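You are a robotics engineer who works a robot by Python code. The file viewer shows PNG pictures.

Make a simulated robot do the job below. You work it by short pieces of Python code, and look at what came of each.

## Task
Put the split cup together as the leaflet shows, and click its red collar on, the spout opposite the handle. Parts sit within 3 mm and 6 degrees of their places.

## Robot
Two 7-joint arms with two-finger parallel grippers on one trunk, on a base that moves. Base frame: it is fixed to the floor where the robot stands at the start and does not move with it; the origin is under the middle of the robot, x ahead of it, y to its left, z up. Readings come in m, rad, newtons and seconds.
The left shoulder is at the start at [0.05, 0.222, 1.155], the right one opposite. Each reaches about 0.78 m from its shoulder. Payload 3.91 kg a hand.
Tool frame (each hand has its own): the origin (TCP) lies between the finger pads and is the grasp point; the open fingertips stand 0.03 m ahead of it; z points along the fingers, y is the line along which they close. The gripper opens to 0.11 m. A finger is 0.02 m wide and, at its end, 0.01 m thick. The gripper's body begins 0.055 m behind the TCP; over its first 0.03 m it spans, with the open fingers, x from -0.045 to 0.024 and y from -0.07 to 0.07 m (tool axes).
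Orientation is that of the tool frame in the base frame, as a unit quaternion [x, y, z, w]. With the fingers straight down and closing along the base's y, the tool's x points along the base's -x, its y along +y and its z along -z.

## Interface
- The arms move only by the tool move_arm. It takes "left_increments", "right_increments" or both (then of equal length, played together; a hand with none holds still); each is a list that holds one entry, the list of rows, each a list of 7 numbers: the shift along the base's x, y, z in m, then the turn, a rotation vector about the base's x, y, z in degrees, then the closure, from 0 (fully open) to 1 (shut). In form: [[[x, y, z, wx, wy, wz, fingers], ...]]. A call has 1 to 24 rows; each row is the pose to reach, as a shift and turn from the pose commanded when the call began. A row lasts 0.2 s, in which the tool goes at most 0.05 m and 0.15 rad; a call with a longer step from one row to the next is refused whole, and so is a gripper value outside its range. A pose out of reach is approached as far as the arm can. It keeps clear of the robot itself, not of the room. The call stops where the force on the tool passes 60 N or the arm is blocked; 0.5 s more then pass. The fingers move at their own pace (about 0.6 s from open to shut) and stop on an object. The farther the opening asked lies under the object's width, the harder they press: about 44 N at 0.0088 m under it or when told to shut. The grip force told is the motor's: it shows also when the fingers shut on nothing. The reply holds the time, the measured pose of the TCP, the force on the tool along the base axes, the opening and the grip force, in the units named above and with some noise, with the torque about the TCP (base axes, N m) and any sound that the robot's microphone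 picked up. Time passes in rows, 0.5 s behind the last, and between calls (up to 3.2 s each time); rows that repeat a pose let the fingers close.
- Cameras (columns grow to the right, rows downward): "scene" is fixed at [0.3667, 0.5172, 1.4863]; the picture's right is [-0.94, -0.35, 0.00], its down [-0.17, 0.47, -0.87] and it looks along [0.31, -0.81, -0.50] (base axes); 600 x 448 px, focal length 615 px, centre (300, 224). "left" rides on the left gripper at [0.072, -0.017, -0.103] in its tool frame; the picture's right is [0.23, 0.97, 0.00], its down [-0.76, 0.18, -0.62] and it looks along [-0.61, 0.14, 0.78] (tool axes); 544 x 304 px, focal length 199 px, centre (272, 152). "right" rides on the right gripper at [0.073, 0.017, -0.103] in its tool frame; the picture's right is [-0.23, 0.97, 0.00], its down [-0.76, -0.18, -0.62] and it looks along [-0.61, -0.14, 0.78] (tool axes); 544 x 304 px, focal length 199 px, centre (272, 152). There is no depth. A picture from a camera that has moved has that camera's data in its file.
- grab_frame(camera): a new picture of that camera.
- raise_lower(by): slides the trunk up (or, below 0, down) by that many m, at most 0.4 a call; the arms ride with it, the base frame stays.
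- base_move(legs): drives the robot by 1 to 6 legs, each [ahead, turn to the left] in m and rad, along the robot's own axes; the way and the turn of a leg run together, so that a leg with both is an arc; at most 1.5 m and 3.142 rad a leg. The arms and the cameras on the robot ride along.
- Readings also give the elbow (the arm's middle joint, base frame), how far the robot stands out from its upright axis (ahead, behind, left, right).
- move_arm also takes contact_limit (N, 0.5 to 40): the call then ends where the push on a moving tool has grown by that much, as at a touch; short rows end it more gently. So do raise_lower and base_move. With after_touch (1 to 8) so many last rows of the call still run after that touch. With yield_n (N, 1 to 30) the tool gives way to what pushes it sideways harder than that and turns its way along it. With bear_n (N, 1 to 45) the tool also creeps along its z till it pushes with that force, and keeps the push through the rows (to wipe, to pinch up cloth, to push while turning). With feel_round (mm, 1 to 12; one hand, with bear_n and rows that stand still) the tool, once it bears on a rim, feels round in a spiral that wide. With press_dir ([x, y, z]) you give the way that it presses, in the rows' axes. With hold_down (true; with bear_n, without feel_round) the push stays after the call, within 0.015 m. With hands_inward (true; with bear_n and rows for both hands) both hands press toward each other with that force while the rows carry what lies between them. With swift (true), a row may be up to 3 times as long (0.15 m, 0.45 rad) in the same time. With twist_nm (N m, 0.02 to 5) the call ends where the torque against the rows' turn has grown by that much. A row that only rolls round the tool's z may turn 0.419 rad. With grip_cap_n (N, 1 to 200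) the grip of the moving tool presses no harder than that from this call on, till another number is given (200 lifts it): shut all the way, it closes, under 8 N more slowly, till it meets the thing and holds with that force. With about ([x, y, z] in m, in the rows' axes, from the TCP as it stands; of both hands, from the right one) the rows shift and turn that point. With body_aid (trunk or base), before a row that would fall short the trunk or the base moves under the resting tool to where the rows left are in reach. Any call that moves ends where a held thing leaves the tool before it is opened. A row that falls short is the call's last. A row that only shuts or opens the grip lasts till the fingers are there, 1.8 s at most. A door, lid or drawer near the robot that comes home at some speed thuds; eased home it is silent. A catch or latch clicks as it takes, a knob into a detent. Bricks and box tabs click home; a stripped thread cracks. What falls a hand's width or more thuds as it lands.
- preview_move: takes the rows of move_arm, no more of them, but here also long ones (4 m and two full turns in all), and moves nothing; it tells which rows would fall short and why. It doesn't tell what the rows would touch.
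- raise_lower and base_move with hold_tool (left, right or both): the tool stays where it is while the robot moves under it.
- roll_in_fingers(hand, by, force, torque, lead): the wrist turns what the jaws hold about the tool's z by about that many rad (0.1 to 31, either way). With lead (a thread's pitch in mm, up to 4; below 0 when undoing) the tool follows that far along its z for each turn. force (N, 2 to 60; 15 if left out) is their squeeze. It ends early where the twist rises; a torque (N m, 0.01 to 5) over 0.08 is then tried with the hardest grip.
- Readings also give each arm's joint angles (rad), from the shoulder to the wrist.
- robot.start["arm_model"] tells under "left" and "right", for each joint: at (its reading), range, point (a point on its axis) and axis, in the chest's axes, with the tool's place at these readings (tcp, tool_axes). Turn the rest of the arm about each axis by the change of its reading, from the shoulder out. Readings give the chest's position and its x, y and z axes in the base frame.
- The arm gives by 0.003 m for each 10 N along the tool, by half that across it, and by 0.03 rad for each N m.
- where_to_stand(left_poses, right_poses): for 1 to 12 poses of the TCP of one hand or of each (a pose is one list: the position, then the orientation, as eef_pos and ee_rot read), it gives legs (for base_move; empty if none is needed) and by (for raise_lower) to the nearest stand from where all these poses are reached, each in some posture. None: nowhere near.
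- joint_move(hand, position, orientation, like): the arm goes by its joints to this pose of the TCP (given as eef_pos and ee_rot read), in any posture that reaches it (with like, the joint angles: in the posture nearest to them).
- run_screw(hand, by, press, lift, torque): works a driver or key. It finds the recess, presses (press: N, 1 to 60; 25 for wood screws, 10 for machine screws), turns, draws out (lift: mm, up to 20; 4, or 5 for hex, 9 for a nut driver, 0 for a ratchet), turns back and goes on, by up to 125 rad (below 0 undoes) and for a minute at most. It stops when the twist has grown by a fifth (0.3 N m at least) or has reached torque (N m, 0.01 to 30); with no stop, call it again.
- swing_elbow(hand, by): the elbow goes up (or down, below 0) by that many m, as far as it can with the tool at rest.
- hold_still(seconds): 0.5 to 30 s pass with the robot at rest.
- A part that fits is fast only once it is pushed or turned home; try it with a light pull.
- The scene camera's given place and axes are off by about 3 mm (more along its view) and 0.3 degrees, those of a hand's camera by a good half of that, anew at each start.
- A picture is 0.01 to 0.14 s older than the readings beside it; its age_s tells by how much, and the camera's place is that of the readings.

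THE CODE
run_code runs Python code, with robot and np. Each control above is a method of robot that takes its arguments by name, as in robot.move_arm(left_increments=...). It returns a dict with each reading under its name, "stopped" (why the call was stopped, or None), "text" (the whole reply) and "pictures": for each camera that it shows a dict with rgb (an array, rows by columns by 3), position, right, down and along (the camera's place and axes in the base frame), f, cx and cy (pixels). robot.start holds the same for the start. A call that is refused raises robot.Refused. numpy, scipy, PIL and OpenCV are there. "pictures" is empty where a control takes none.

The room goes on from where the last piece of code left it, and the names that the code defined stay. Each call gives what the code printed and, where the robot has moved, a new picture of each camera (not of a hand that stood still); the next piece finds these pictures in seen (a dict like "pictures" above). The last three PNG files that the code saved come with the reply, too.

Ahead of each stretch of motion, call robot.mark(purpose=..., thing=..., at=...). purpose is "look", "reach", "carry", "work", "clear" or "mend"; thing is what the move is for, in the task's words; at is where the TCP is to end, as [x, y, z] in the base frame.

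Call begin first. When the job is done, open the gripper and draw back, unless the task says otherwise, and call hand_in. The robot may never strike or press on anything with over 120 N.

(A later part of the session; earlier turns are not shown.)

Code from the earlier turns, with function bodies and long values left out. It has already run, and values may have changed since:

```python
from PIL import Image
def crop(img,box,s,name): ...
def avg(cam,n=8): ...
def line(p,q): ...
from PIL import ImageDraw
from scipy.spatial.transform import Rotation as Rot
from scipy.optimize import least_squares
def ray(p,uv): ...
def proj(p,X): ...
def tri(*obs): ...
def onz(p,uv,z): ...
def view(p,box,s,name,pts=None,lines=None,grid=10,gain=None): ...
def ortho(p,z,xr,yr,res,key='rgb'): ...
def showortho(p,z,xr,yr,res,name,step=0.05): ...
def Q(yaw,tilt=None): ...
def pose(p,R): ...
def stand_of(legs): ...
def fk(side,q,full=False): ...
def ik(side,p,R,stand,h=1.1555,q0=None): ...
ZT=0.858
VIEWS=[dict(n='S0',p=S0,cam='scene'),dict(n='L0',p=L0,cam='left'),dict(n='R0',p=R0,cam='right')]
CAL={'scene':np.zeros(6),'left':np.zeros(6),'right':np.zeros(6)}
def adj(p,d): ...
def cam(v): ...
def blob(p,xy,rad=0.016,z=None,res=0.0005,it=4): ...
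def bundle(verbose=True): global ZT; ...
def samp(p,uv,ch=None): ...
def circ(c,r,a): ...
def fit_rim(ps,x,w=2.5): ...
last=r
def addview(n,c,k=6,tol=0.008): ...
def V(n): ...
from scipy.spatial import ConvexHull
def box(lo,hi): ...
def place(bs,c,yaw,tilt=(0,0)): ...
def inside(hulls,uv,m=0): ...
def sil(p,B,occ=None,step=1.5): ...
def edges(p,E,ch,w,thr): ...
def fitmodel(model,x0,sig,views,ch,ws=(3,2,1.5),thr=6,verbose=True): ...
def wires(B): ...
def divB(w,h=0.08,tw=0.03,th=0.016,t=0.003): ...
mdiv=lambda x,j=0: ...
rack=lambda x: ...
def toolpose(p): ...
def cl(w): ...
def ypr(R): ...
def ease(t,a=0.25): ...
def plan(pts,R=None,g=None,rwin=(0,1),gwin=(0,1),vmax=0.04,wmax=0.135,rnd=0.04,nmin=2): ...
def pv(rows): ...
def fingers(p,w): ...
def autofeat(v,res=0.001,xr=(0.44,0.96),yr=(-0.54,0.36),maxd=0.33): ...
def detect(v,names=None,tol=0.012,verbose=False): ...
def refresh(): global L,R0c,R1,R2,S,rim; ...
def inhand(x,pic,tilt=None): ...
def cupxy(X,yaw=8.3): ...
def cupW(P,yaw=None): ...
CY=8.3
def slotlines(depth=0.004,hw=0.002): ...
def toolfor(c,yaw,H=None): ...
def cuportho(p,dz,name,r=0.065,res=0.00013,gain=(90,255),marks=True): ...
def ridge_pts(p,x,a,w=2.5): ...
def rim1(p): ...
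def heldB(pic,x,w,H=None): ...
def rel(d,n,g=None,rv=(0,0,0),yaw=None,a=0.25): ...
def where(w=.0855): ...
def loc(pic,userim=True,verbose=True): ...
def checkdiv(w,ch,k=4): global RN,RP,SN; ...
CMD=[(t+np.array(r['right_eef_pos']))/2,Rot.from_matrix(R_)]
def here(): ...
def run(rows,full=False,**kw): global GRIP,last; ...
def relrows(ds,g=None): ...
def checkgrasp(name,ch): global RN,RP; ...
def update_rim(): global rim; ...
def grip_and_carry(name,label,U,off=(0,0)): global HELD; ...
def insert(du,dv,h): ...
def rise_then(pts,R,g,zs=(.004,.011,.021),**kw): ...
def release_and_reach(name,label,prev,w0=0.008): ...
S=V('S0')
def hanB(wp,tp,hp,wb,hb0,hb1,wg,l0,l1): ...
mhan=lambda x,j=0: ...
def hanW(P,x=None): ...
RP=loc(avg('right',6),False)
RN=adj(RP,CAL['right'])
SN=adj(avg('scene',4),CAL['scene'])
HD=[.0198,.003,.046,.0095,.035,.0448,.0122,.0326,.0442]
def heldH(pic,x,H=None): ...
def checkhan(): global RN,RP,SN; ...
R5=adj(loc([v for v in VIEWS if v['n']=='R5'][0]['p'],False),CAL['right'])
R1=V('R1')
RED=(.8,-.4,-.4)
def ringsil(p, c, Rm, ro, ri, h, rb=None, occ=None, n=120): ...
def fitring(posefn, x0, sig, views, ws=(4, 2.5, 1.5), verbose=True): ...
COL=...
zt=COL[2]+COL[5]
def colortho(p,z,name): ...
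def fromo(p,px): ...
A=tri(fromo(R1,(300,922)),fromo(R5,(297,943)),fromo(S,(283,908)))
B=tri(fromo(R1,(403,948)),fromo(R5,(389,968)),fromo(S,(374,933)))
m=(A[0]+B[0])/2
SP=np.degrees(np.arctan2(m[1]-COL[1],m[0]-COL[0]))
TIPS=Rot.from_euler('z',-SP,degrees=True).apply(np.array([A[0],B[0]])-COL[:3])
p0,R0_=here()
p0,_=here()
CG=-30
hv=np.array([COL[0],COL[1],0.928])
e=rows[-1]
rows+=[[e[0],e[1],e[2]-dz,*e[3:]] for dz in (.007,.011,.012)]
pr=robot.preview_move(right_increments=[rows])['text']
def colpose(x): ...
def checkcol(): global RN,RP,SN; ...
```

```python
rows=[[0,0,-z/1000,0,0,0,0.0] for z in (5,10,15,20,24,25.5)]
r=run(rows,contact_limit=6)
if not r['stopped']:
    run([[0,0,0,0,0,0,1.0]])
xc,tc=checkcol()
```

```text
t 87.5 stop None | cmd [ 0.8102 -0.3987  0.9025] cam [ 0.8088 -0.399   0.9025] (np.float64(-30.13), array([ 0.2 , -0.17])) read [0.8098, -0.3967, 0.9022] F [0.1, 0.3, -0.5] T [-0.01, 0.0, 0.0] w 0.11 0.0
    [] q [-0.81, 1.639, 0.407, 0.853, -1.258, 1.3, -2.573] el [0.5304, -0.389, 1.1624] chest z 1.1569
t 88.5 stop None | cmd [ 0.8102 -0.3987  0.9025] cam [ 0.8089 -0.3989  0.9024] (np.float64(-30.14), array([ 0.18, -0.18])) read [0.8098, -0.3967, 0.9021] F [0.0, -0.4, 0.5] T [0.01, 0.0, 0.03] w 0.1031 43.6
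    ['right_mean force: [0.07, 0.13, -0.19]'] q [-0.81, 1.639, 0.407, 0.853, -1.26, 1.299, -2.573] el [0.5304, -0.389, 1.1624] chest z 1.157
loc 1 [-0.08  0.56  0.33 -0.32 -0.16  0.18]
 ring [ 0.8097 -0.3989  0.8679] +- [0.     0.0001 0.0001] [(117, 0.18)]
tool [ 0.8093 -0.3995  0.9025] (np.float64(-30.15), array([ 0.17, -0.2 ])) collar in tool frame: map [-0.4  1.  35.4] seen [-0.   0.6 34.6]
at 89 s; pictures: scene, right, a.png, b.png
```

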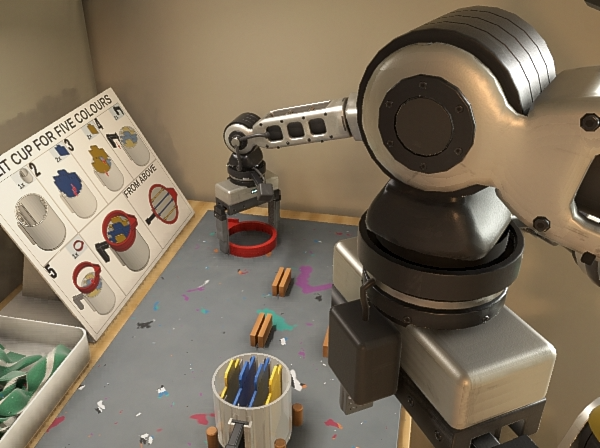

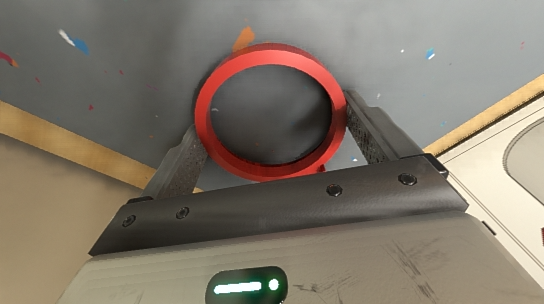

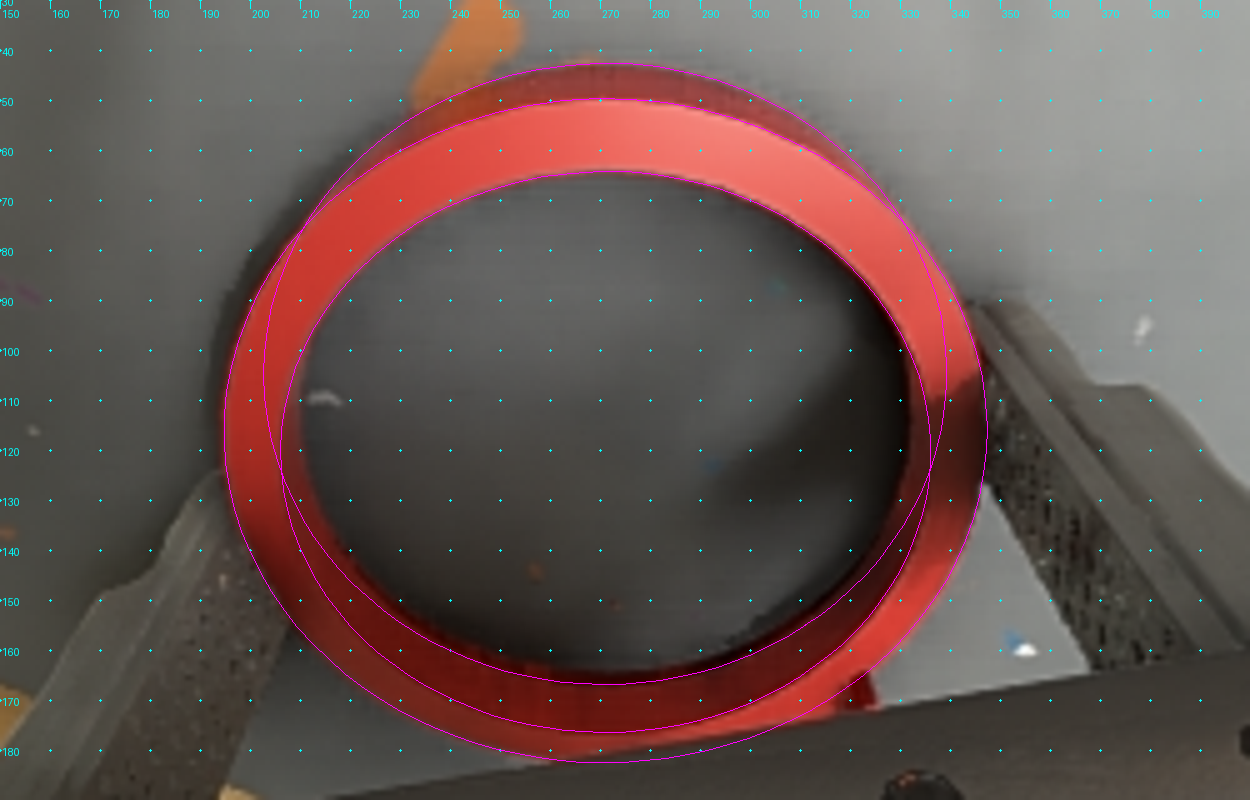

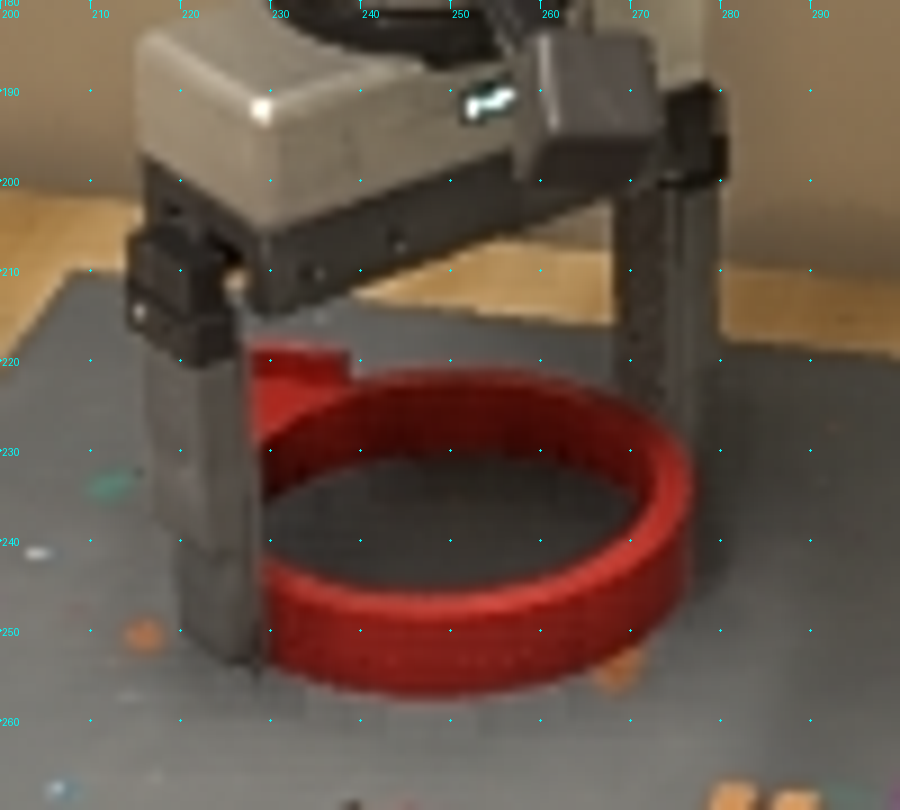

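```python
HELD=inhand([*xc,SP,0],RP,0);print(HELD[0])
tp,TR=toolfor(cupW([0,0,0.005]),CY-90);p0,_=here();print(tp,ypr(TR))
rows=plan([[p0[0],p0[1],0.98],[0.70,-0.16,tp[2]+.045],tp+[0,0,.045],tp+[0,0,.016]],TR,rwin=(0.1,0.85),rnd=0.05,vmax=0.044)
e=rows[-1];rows+=[[e[0],e[1],e[2]-dz,*e[3:]] for dz in (.006,.011,.0145,.016)]
pr=robot.preview_move(right_increments=[rows])['text'];print(len(rows),pr)
def checkheldcol(userim=False):
    global RP,RN,SN
    RP=loc(avg('right',6),userim);RN=adj(RP,CAL['right']);SN=adj(avg('scene',6),CAL['scene']);t,R=toolpose(RP);fo=fingers(RP,last['right_gripper_width']-.001)
    c0=R@HELD[0]+t;Rc=Rot.from_matrix(R)*HELD[1]
    pf=lambda x:(x[:3],Rot.from_rotvec(np.radians([x[3],x[4],0]))*Rc,*COL[3:7])
    print('as gripped',cupxy(c0).round(1),Rc.as_euler('ZYX',degrees=True).round(2))
    for nm,vs in (('hand',[(RN,fo)]),('both',[(RN,fo),(SN,fo)])):
        x=fitring(pf,np.r_[c0,0,0],[.002,.002,.002,2,2],vs,verbose=False);c,Rm=pf(x)[:2]
        print(nm,cupxy(c).round(1),Rm.as_euler('ZYX',degrees=True).round(2))
    a=np.linspace(0,6.29,90);Ls=[Rm.apply(circ([0,0,z],r_,a))+c for r_,z in ((COL[3],0),(COL[3],COL[5]),(COL[4],COL[5]))]
    view(RN,(170,0,370,190),5,'a.png',lines=Ls);view(SN,(195,315,310,448),8,'b.png',lines=Ls,pts=Rm.apply(TIPS)+c)
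if 'every row' in pr:
    robot.mark(purpose='carry',thing='red collar',at=list(map(float,tp-[0,0,.02])));run(rows);checkheldcol()
```

```text
[-0.      0.0006  0.0346]
[0.614  0.016  0.9919] (np.float64(-96.02), array([-0.11, -0.24]))
20 every row is in reach
t 92.8 stop None | cmd [0.614  0.016  0.9919] cam [0.6105 0.0174 0.992 ] (np.float64(-96.09), array([-0.33, -0.28])) read [0.6144, 0.019, 0.9907] F [0.4, 0.2, -0.6] T [0.02, -0.03, 0.01] w 0.1031 43.7
    [] q [-0.855, 2.257, 0.703, 1.862, -1.22, 1.211, 0.021] el [0.5717, -0.249, 1.2762] chest z 1.158
loc 11 [ 1.7  -1.24 -0.47  1.65  0.24  0.94]
as gripped [-1.   2.3  4.5] [-81.81  -0.16   0.1 ]
hand [-1.   2.1  4.4] [-81.8   -0.76  -0.2 ]
both [-1.   2.1  4.5] [-81.81  -0.8    0.05]
at 93 s; pictures: scene, right, a.png, b.png
```

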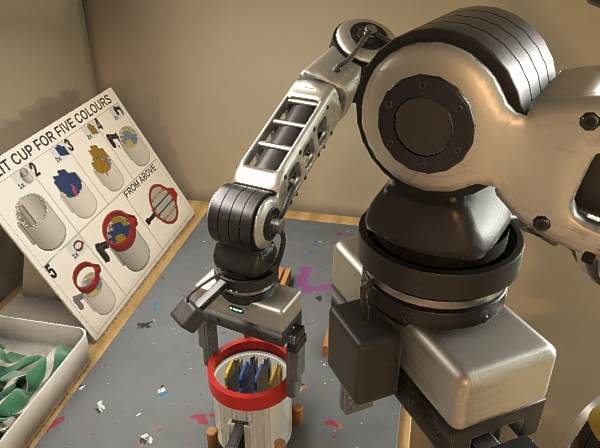

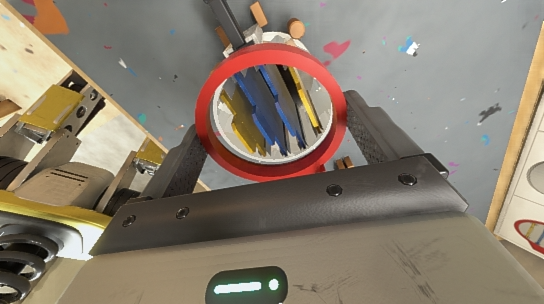

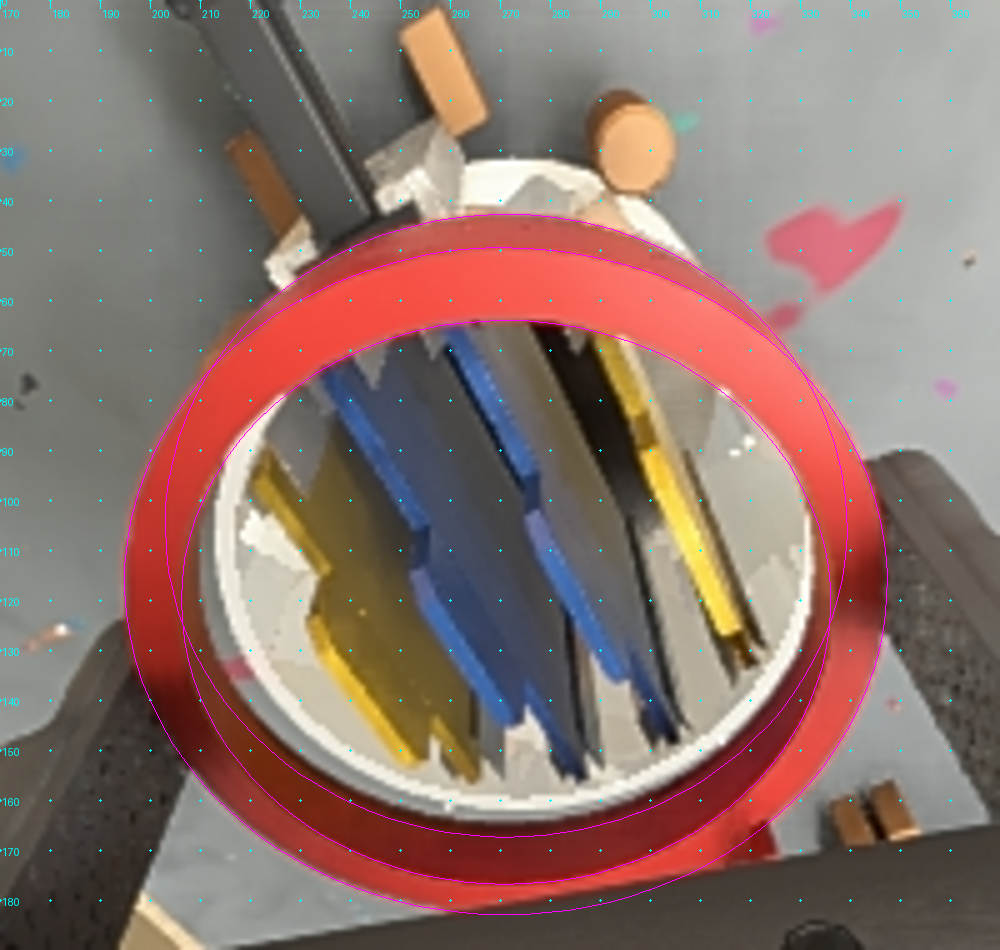

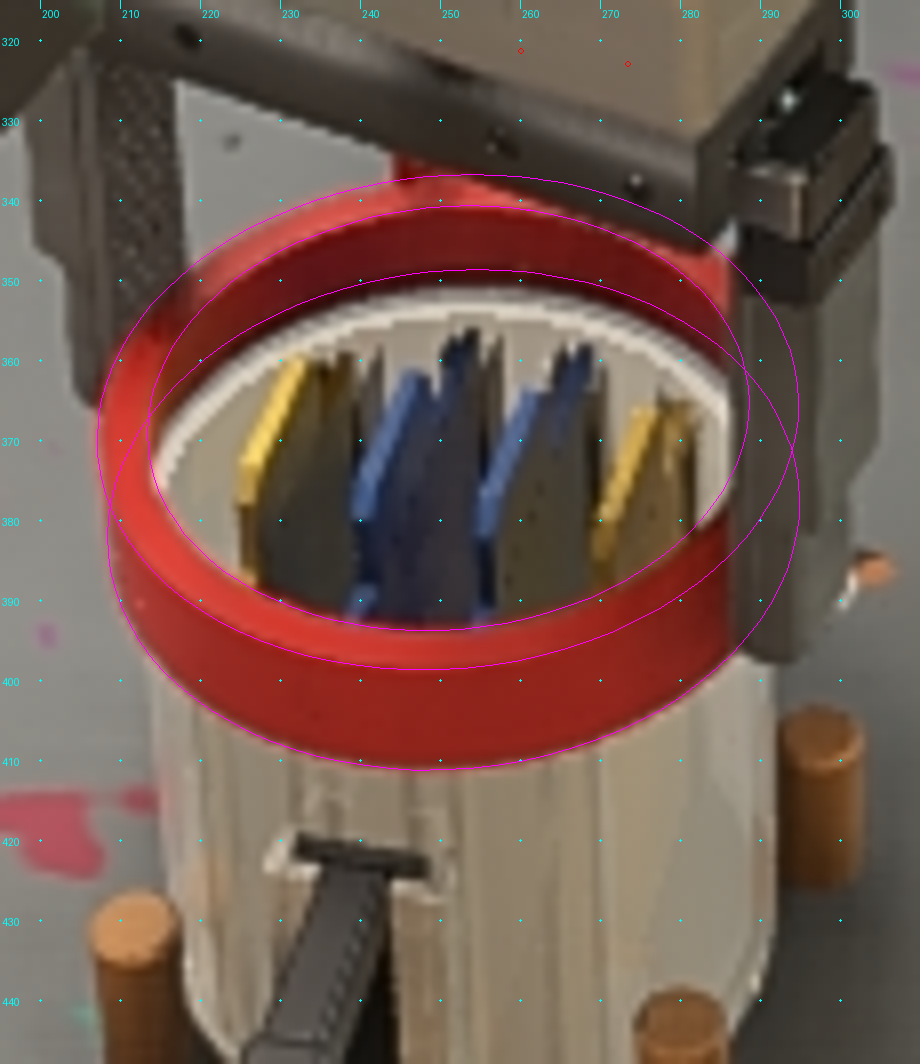

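```python
run(relrows([[.7,-1.5,-.5],[.8,-1.8,-1.5]]+[[.8,-1.8,-z] for z in (3,5,7,10,13,16,19,22,24,26)]),contact_limit=6);checkheldcol()
```

```text
t 95.2 stop stopped in row 9 (right hand): the force on the tool changed by as much as was asked; the commanded pose now lies on the row's line, as far along as the tool got | cmd [0.6137 0.0151 0.9789] cam [0.6133 0.0146 0.9792] (np.float64(-96.05), array([-0.2, -0.2])) read [0.6141, 0.0156, 0.9785] F [1.2, 0.0, 1.4] T [-0.01, 0.08, 0.0] w 0.1031 43.9
    ['heard: snap', "stopped in row 9 (right hand): the force on the tool changed by as much as was asked; the commanded pose now lies on the row's line, as far along as the tool got"] q [-0.89, 2.241, 0.71, 1.862, -1.248, 1.196, 0.021] el [0.5691, -0.2469, 1.2697] chest z 1.1576
loc 11 [ 0.65 -0.95 -0.93  1.54 -0.91 -0.09]
as gripped [ 0.2 -0.2 -7.6] [-81.76   0.01  -0.05]
hand [ 0.3 -0.3 -7.8] [-81.75  -0.36  -0.12]
both [ 0.2 -0.3 -8. ] [-81.76  -0.3   -0.04]
at 95 s; pictures: scene, right, a.png, b.png
```

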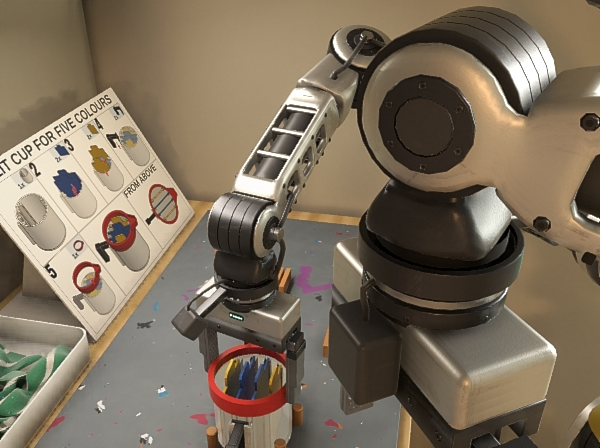

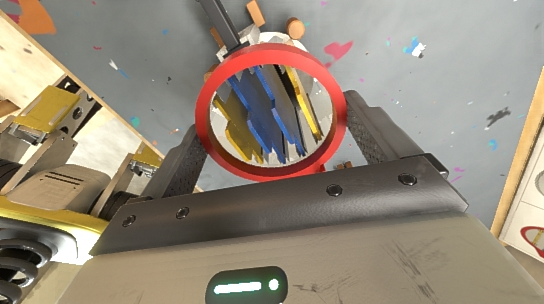

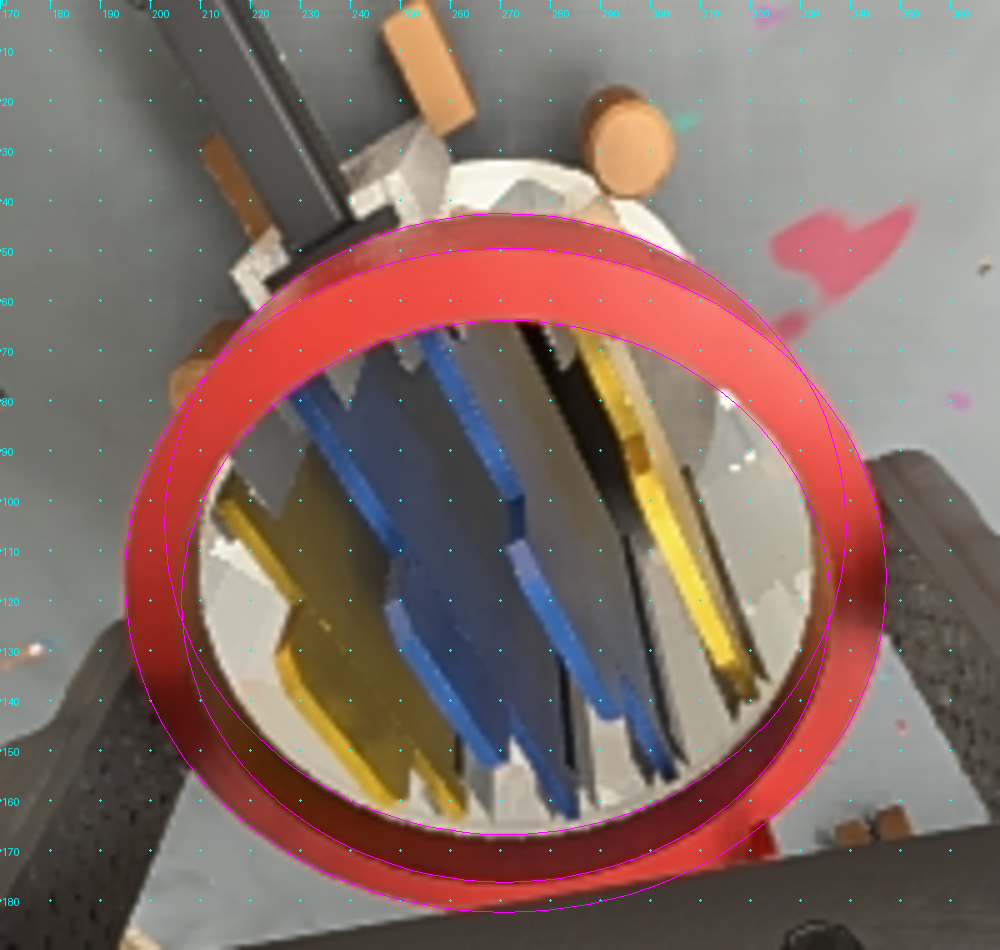

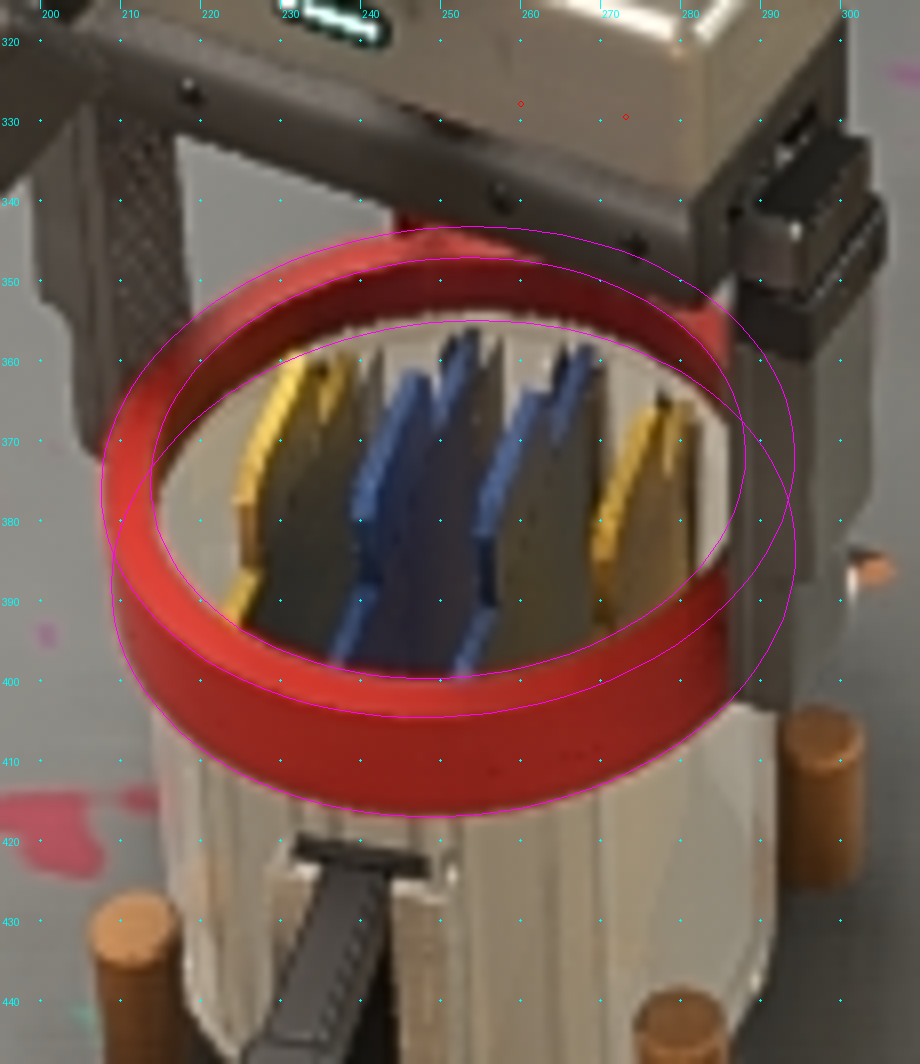

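```python
robot.mark(purpose='work',thing='red collar',at=list(map(float,CMD[0])))
SB=SN;RB=RN
run(relrows([[0,0,-2.5],[0,0,-5],[0,0,-7],[0,0,-8]]));checkheldcol()
```

```text
t 96.1 stop None | cmd [0.6137 0.0151 0.9709] cam [0.6132 0.0146 0.9792] (np.float64(-96.04), array([-0.15, -0.27])) read [0.6139, 0.0156, 0.9784] F [1.8, -2.9, 18.1] T [-0.22, 0.17, 0.01] w 0.1031 44.7
    [] q [-0.894, 2.244, 0.71, 1.857, -1.248, 1.194, 0.017] el [0.571, -0.2534, 1.2685] chest z 1.1585
loc 11 [ 0.64 -0.95 -0.89  1.46 -0.89  0.02]
as gripped [ 0.2 -0.2 -7.7] [-81.76   0.05   0.03]
hand [ 0.2 -0.3 -7.8] [-81.76  -0.32  -0.08]
both [ 0.1 -0.3 -8.1] [-81.76  -0.32   0.01]
at 96 s; pictures: scene, a.png, b.png
```

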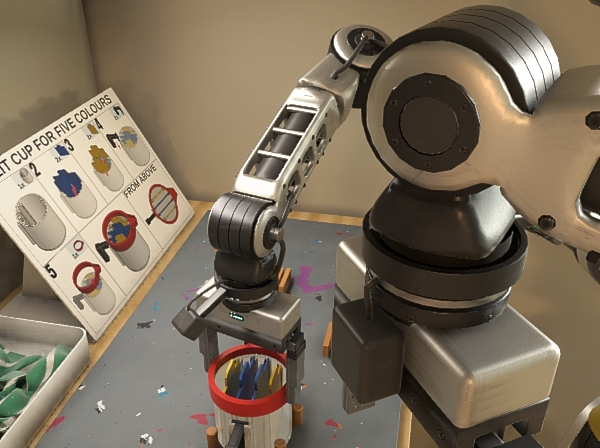

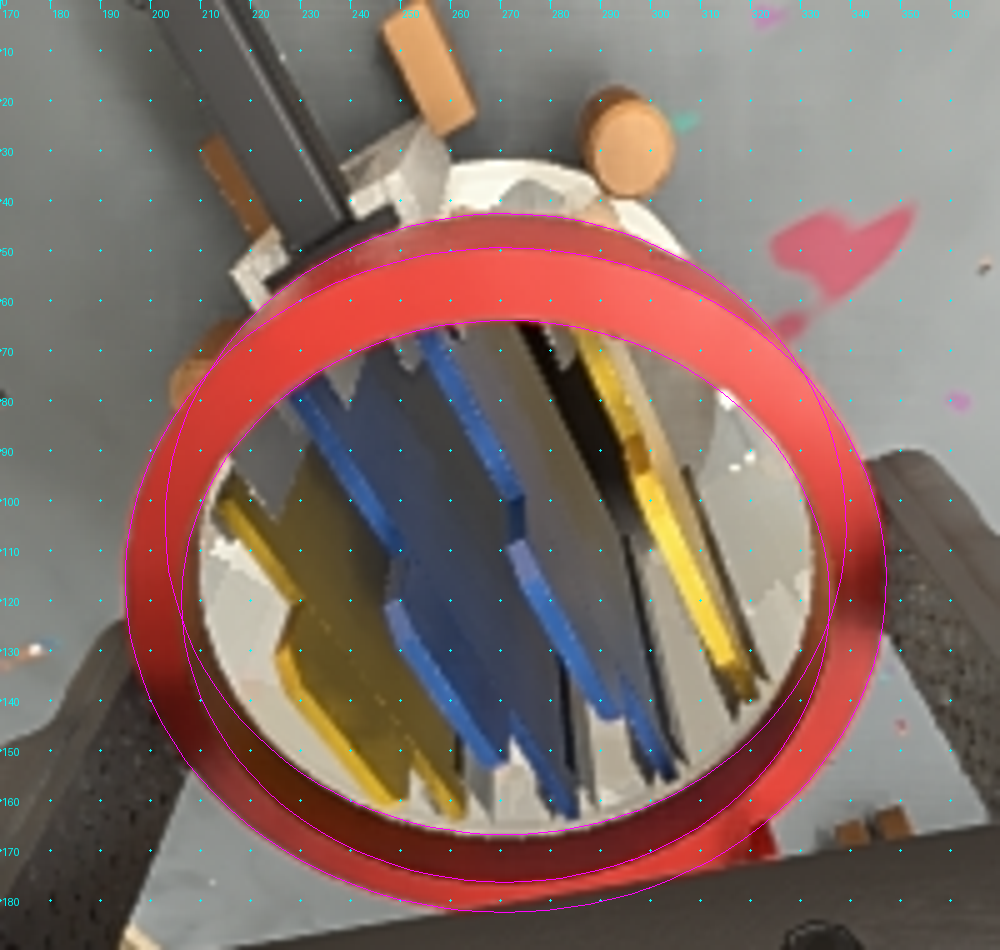

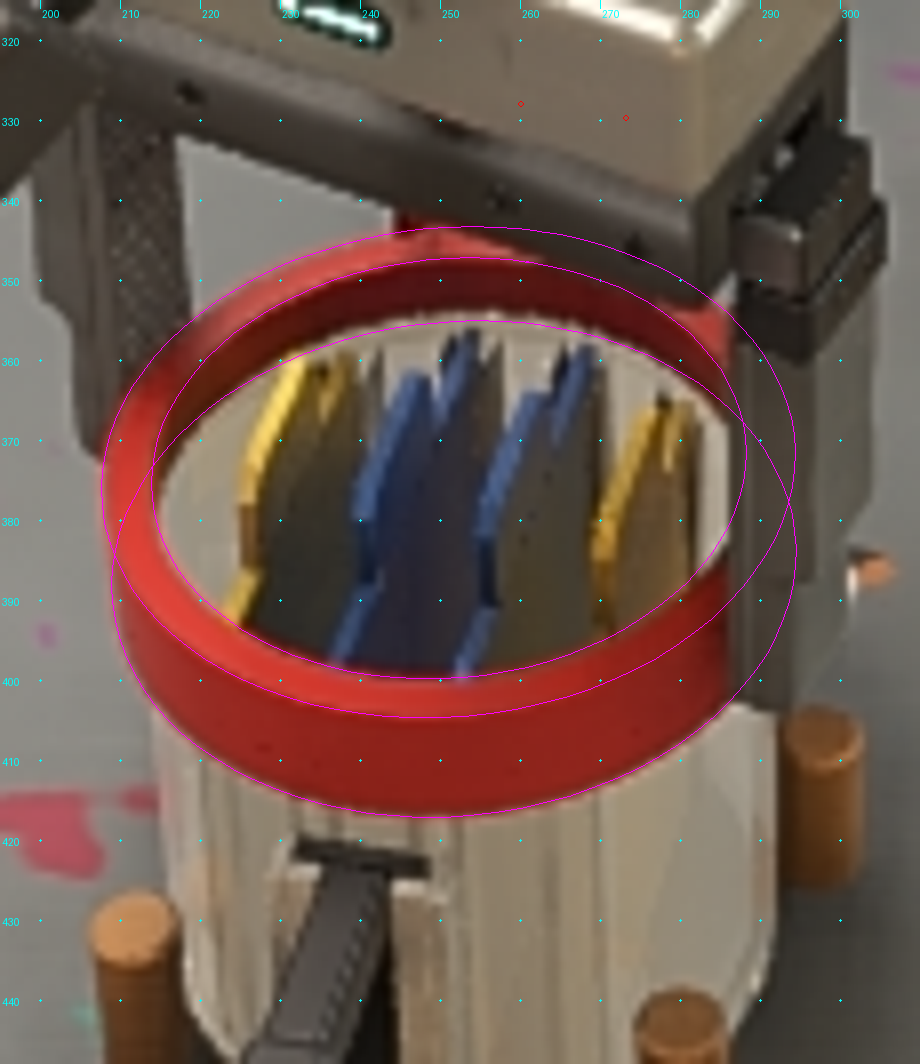

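```python
run(relrows([[0,0,4],[0,0,8],[0,0,10.5],[0,0,12]]));checkheldcol()
def pair(a,b,box_,s,name):
    im=np.hstack([p['rgb'][box_[1]:box_[3],box_[0]:box_[2]] for p in (a,b)]);im=Image.fromarray(im);im=im.resize((im.width*s,im.height*s),Image.BICUBIC);d=ImageDraw.Draw(im)
    for y in range(0,im.height,10*s): d.line([(0,y),(im.width,y)],fill=(0,255,255))
    im.save(name)
pair(SB,SN,(205,340,305,448),7,'a.png');pair(RB,RN,(190,0,350,185),4,'b.png')
```

```text
t 97.1 stop None | cmd [0.6137 0.0151 0.9829] cam [0.6137 0.0154 0.9833] (np.float64(-95.98), array([-0.04, -0.1 ])) read [0.616, 0.0157, 0.9826] F [0.3, 0.5, -2.3] T [0.07, -0.01, 0.03] w 0.1031 43.7
    [] q [-0.878, 2.241, 0.709, 1.864, -1.241, 1.201, 0.019] el [0.5735, -0.2517, 1.2689] chest z 1.1585
loc 11 [ 0.65 -0.59 -0.03  0.6  -0.38  1.93]
as gripped [ 0.4 -0.3 -4. ] [-81.76   0.1   -0.06]
hand [ 0.4 -0.4 -4.2] [-81.76  -0.27  -0.18]
both [ 0.3 -0.7 -4.5] [-81.76  -1.31   0.4 ]
at 97 s; pictures: scene, right, a.png, b.png
```

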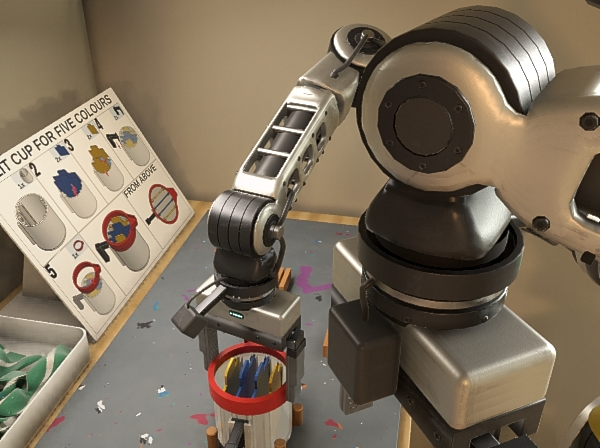

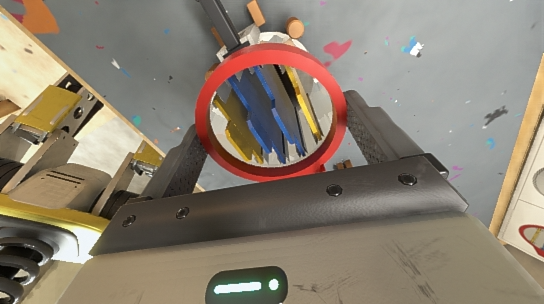

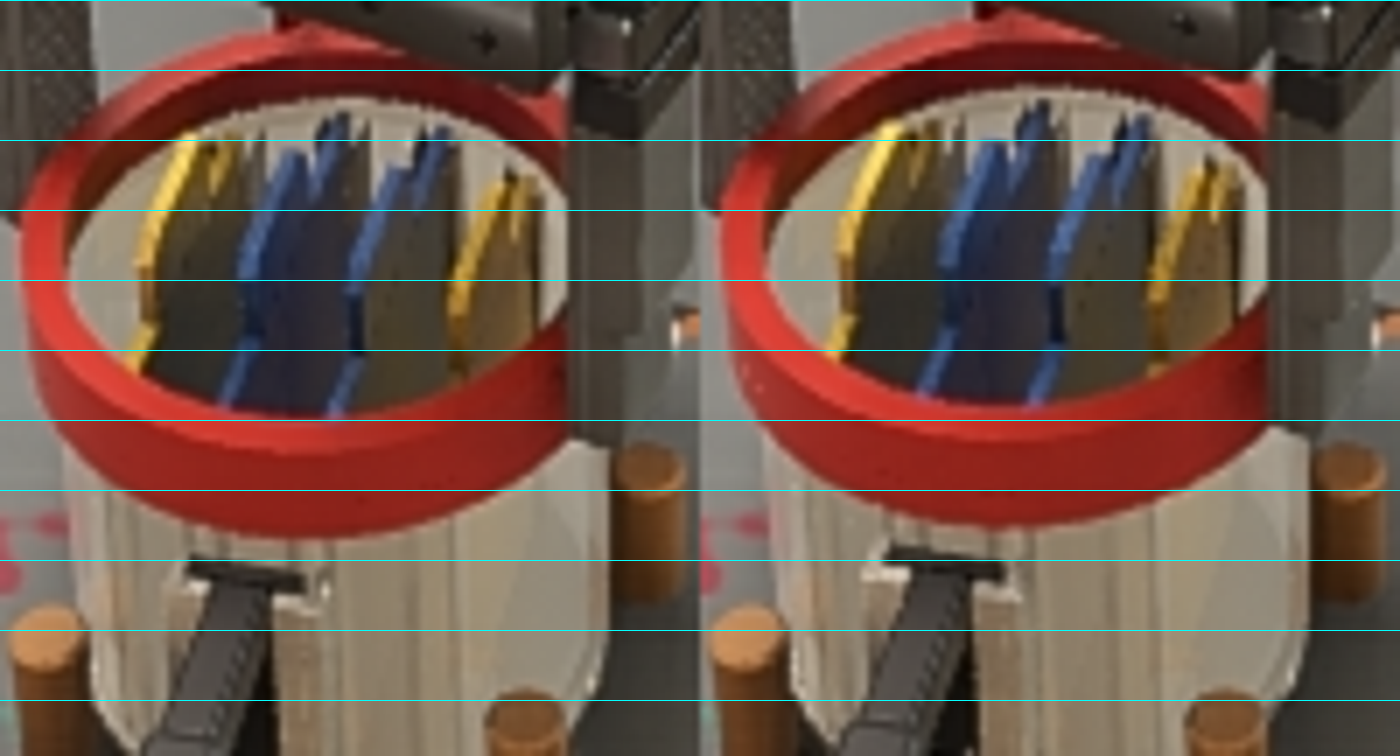

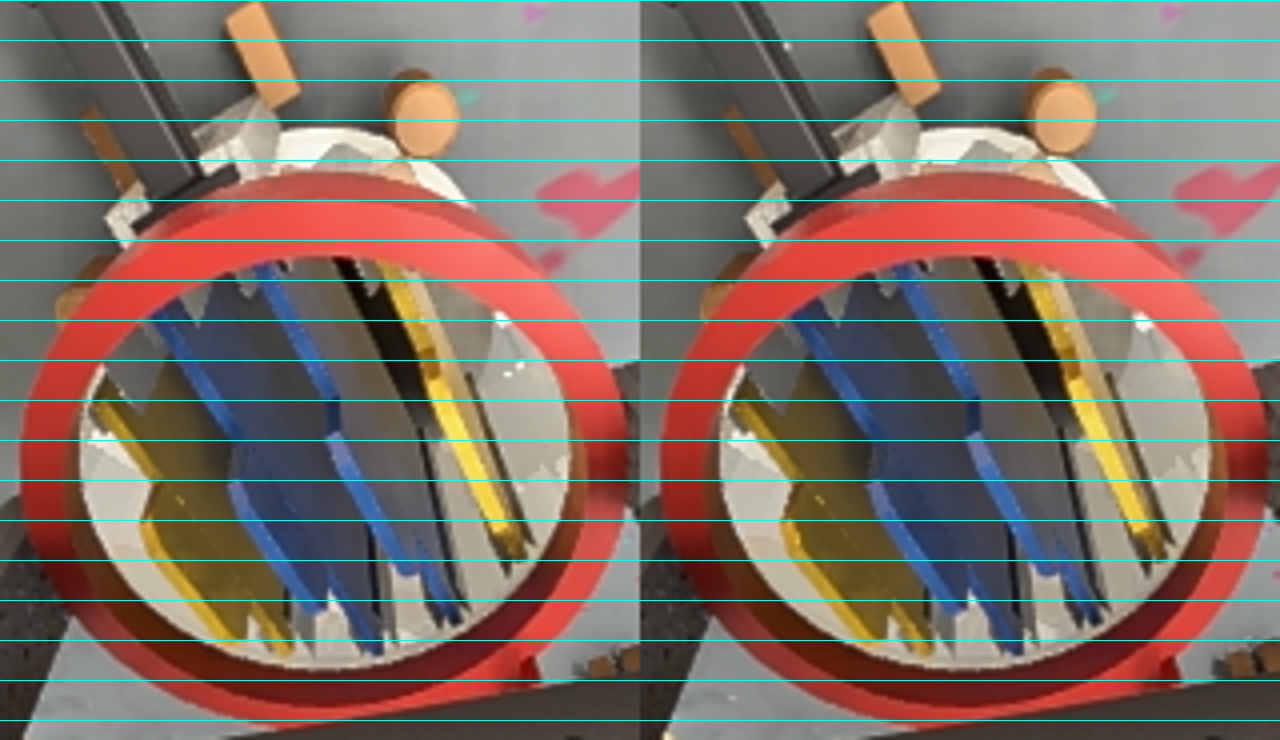

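```python
run(relrows([[0,0,-2],[0,0,-4],[0,0,-4.8]]))
p0,_=here();end=[0.605,-0.02,1.11]
robot.mark(purpose='clear',thing='red collar',at=end)
run([[0,0,0,0,0,0,0.0]])
run(rise_then([[p0[0],p0[1],1.06],end],None,0.0,zs=(.004,.01,.018,.028),vmax=0.03))
RP=loc(avg('right',6),False);RN=adj(RP,CAL['right']);SN=adj(avg('scene',6),CAL['scene']);fo=fingers(RP,.109)
pf=lambda x:(x[:3],Rot.from_rotvec(np.radians([x[3],x[4],0]))*Rot.from_euler('z',CY-90,degrees=True),*COL[3:7])
x=fitring(pf,np.r_[cupW([0,0,-.008]),0,0],[.002,.002,.002,2,2],[(RN,fo),(SN,fo)]);c,Rm=pf(x)[:2];print(cupxy(c),x[3:])
W=[]
for u,w in ((-.027,.0675),(-.009,.0855),(.009,.0855),(.027,.0675)):
    W.append(cupW([[u,-w/2,-.002],[u,-.016,-.002],[u,-.016,.016],[u,.016,.016],[u,.016,-.002],[u,w/2,-.002]]))
W+=wires(place(hanB(*HD),cupW([0,.0503,-.063]),CY)[1:])
view(SN,(195,315,310,448),8,'a.png',lines=W,pts=Rm.apply(TIPS)+c);view(RN,(205,0,325,120),9,'b.png',lines=W,pts=Rm.apply(TIPS)+c)
```

```text
t 98.0 stop None | cmd [0.6137 0.0151 0.9781] cam [0.6141 0.0155 0.9786] (np.float64(-96.08), array([-0.  , -0.21])) read [0.6165, 0.0145, 0.9794] F [0.5, 3.0, 1.2] T [0.03, 0.06, -0.03] w 0.1031 43.2
    [] q [-0.885, 2.241, 0.703, 1.864, -1.246, 1.19, 0.017] el [0.5747, -0.2512, 1.2704] chest z 1.1586
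t 98.5 stop None | cmd [0.6137 0.0151 0.9781] cam [0.613  0.0129 0.9782] (np.float64(-96.1), array([-0.07, -0.17])) read [0.614, 0.0139, 0.9782] F [0.6, 0.1, -0.2] T [-0.02, -0.02, -0.02] w 0.1101 0.1
    ['right_mean force: [-0.3, 0.61, 0.36]'] q [-0.885, 2.239, 0.702, 1.869, -1.25, 1.19, 0.021] el [0.5723, -0.254, 1.271] chest z 1.1585
t 100.5 stop None | cmd [ 0.605 -0.02   1.11 ] cam [ 0.6011 -0.0203  1.1129] (np.float64(-96.05), array([ 0.01, -0.19])) read [0.6033, -0.021, 1.1129] F [0.0, -0.5, 0.9] T [0.02, 0.01, -0.01] w 0.1101 0.1
    [] q [-0.567, 2.145, 0.789, 1.868, -1.08, 1.555, -0.04] el [0.543, -0.301, 1.2993] chest z 1.1588
loc 22 [ 0.94 -0.61 -0.69  0.83  1.02  0.29]
 ring [ 0.615   0.0155  0.9458 -1.8345 -1.234 ] +- [0.0001 0.0001 0.0001 0.1407 0.1661] [(116, 0.24), (177, 0.26)]
[ 0.2591 -0.3966 -6.4928] [-1.8345 -1.234 ]
at 101 s; pictures: scene, right, a.png, b.png
```

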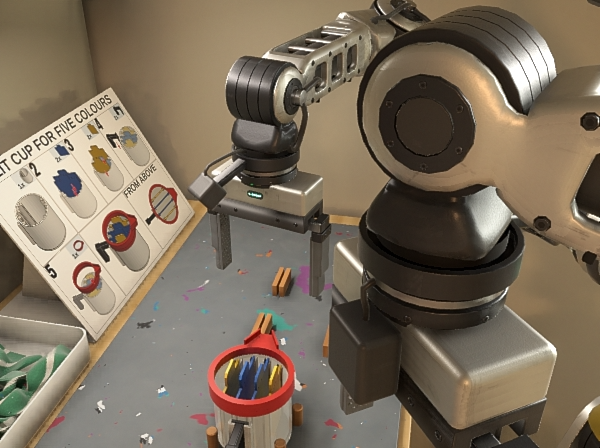

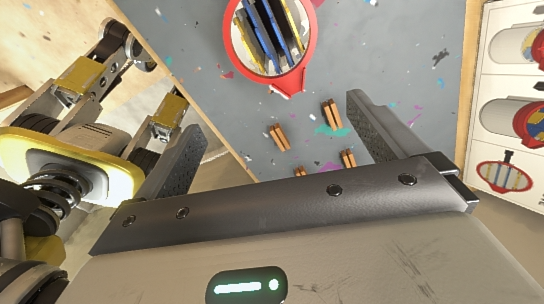

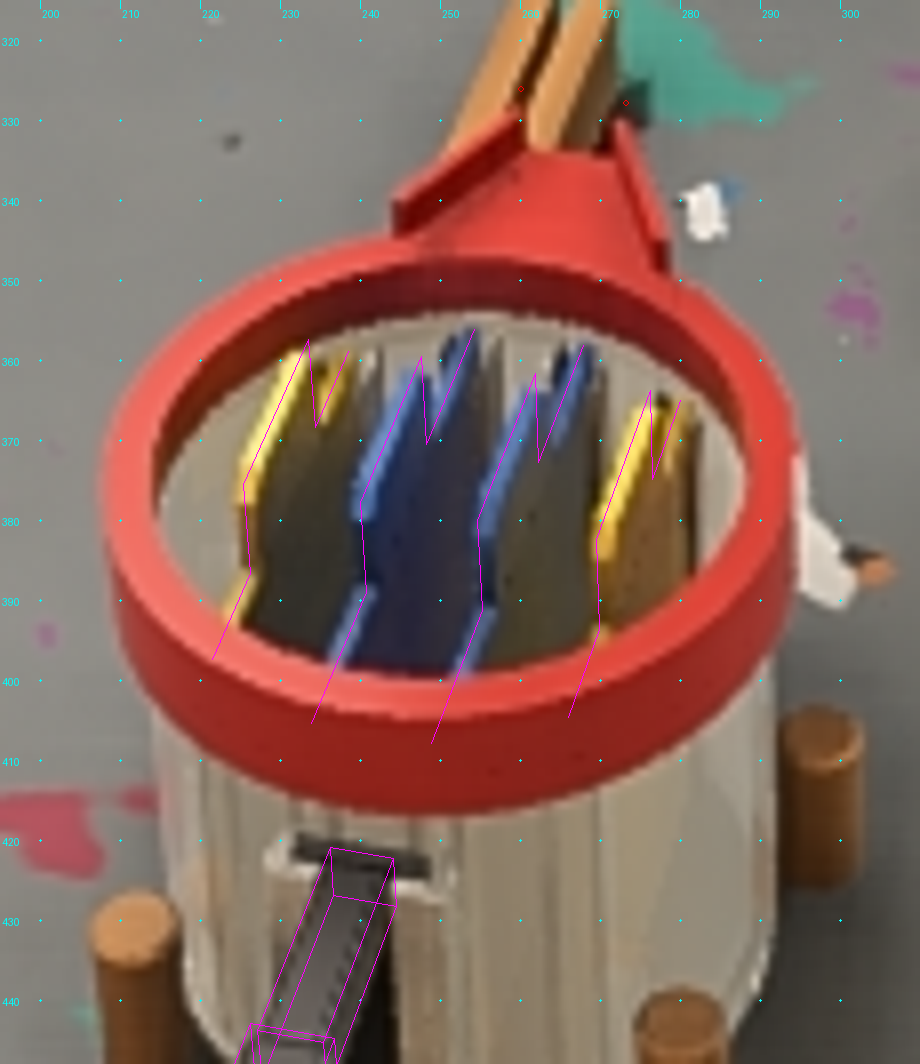

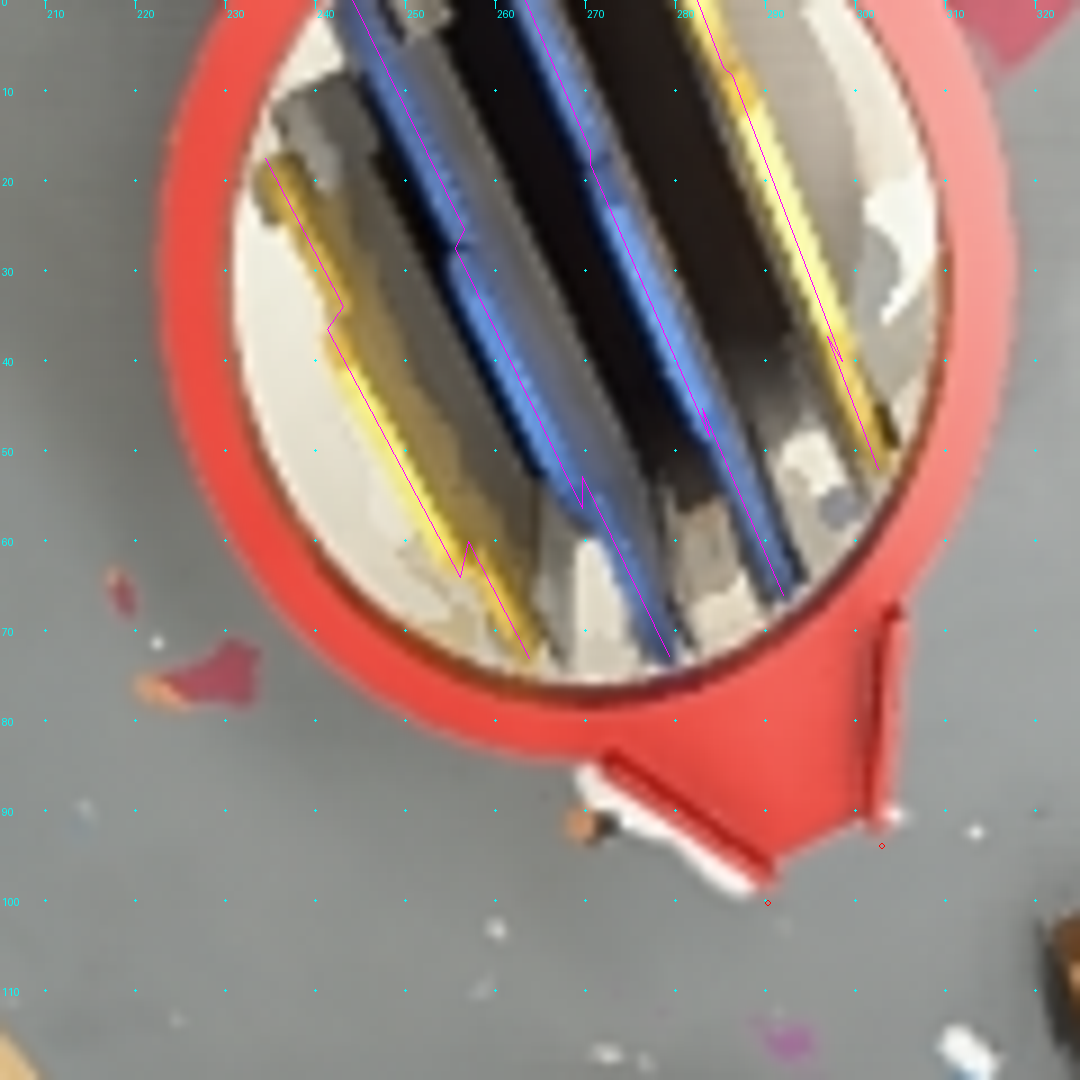

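```python
_rs=ringsil
def ringsil(*a,**k):
    E=_rs(*a,**k);return E[E[:,0]<3]
x=fitring(pf,np.r_[cupW([0,0,-.008]),0,0],[.002,.002,.002,2,2],[(RN,fo),(SN,fo)]);c,Rm=pf(x)[:2];print(cupxy(c),x[3:])
A=tri((SN,(259.7,328.2)),(RN,(302.6,92)))[0];B=tri((SN,(272.8,329.8)),(RN,(290.3,98.3)))[0];m=(A+B)/2-c
print('spout heading',np.degrees(np.arctan2(m[1],m[0])),'wanted',CY-90)
pair(SB,SN,(205,340,305,448),7,'a.png')
```

```text
ring [ 0.6147  0.0159  0.9447 -0.1374 -0.2466] +- [0.0001 0.0001 0.0001 0.1744 0.1616] [(61, 0.2), (144, 0.08)]
[ 0.0021  0.062  -7.5689] [-0.1374 -0.2466]
spout heading -81.5138954566069 wanted -81.7
at 101 s; pictures: a.png
```

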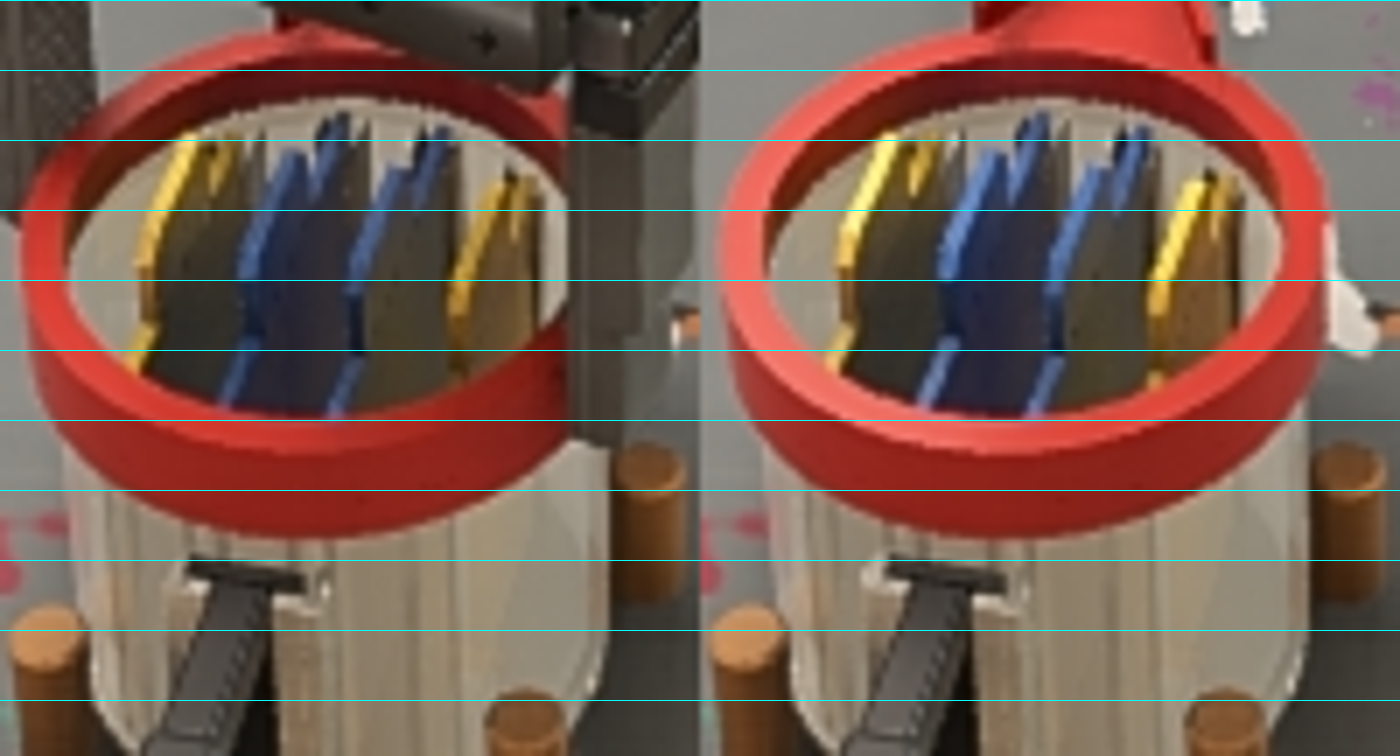

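Request:
hand_in()

```text
Handed in.
```

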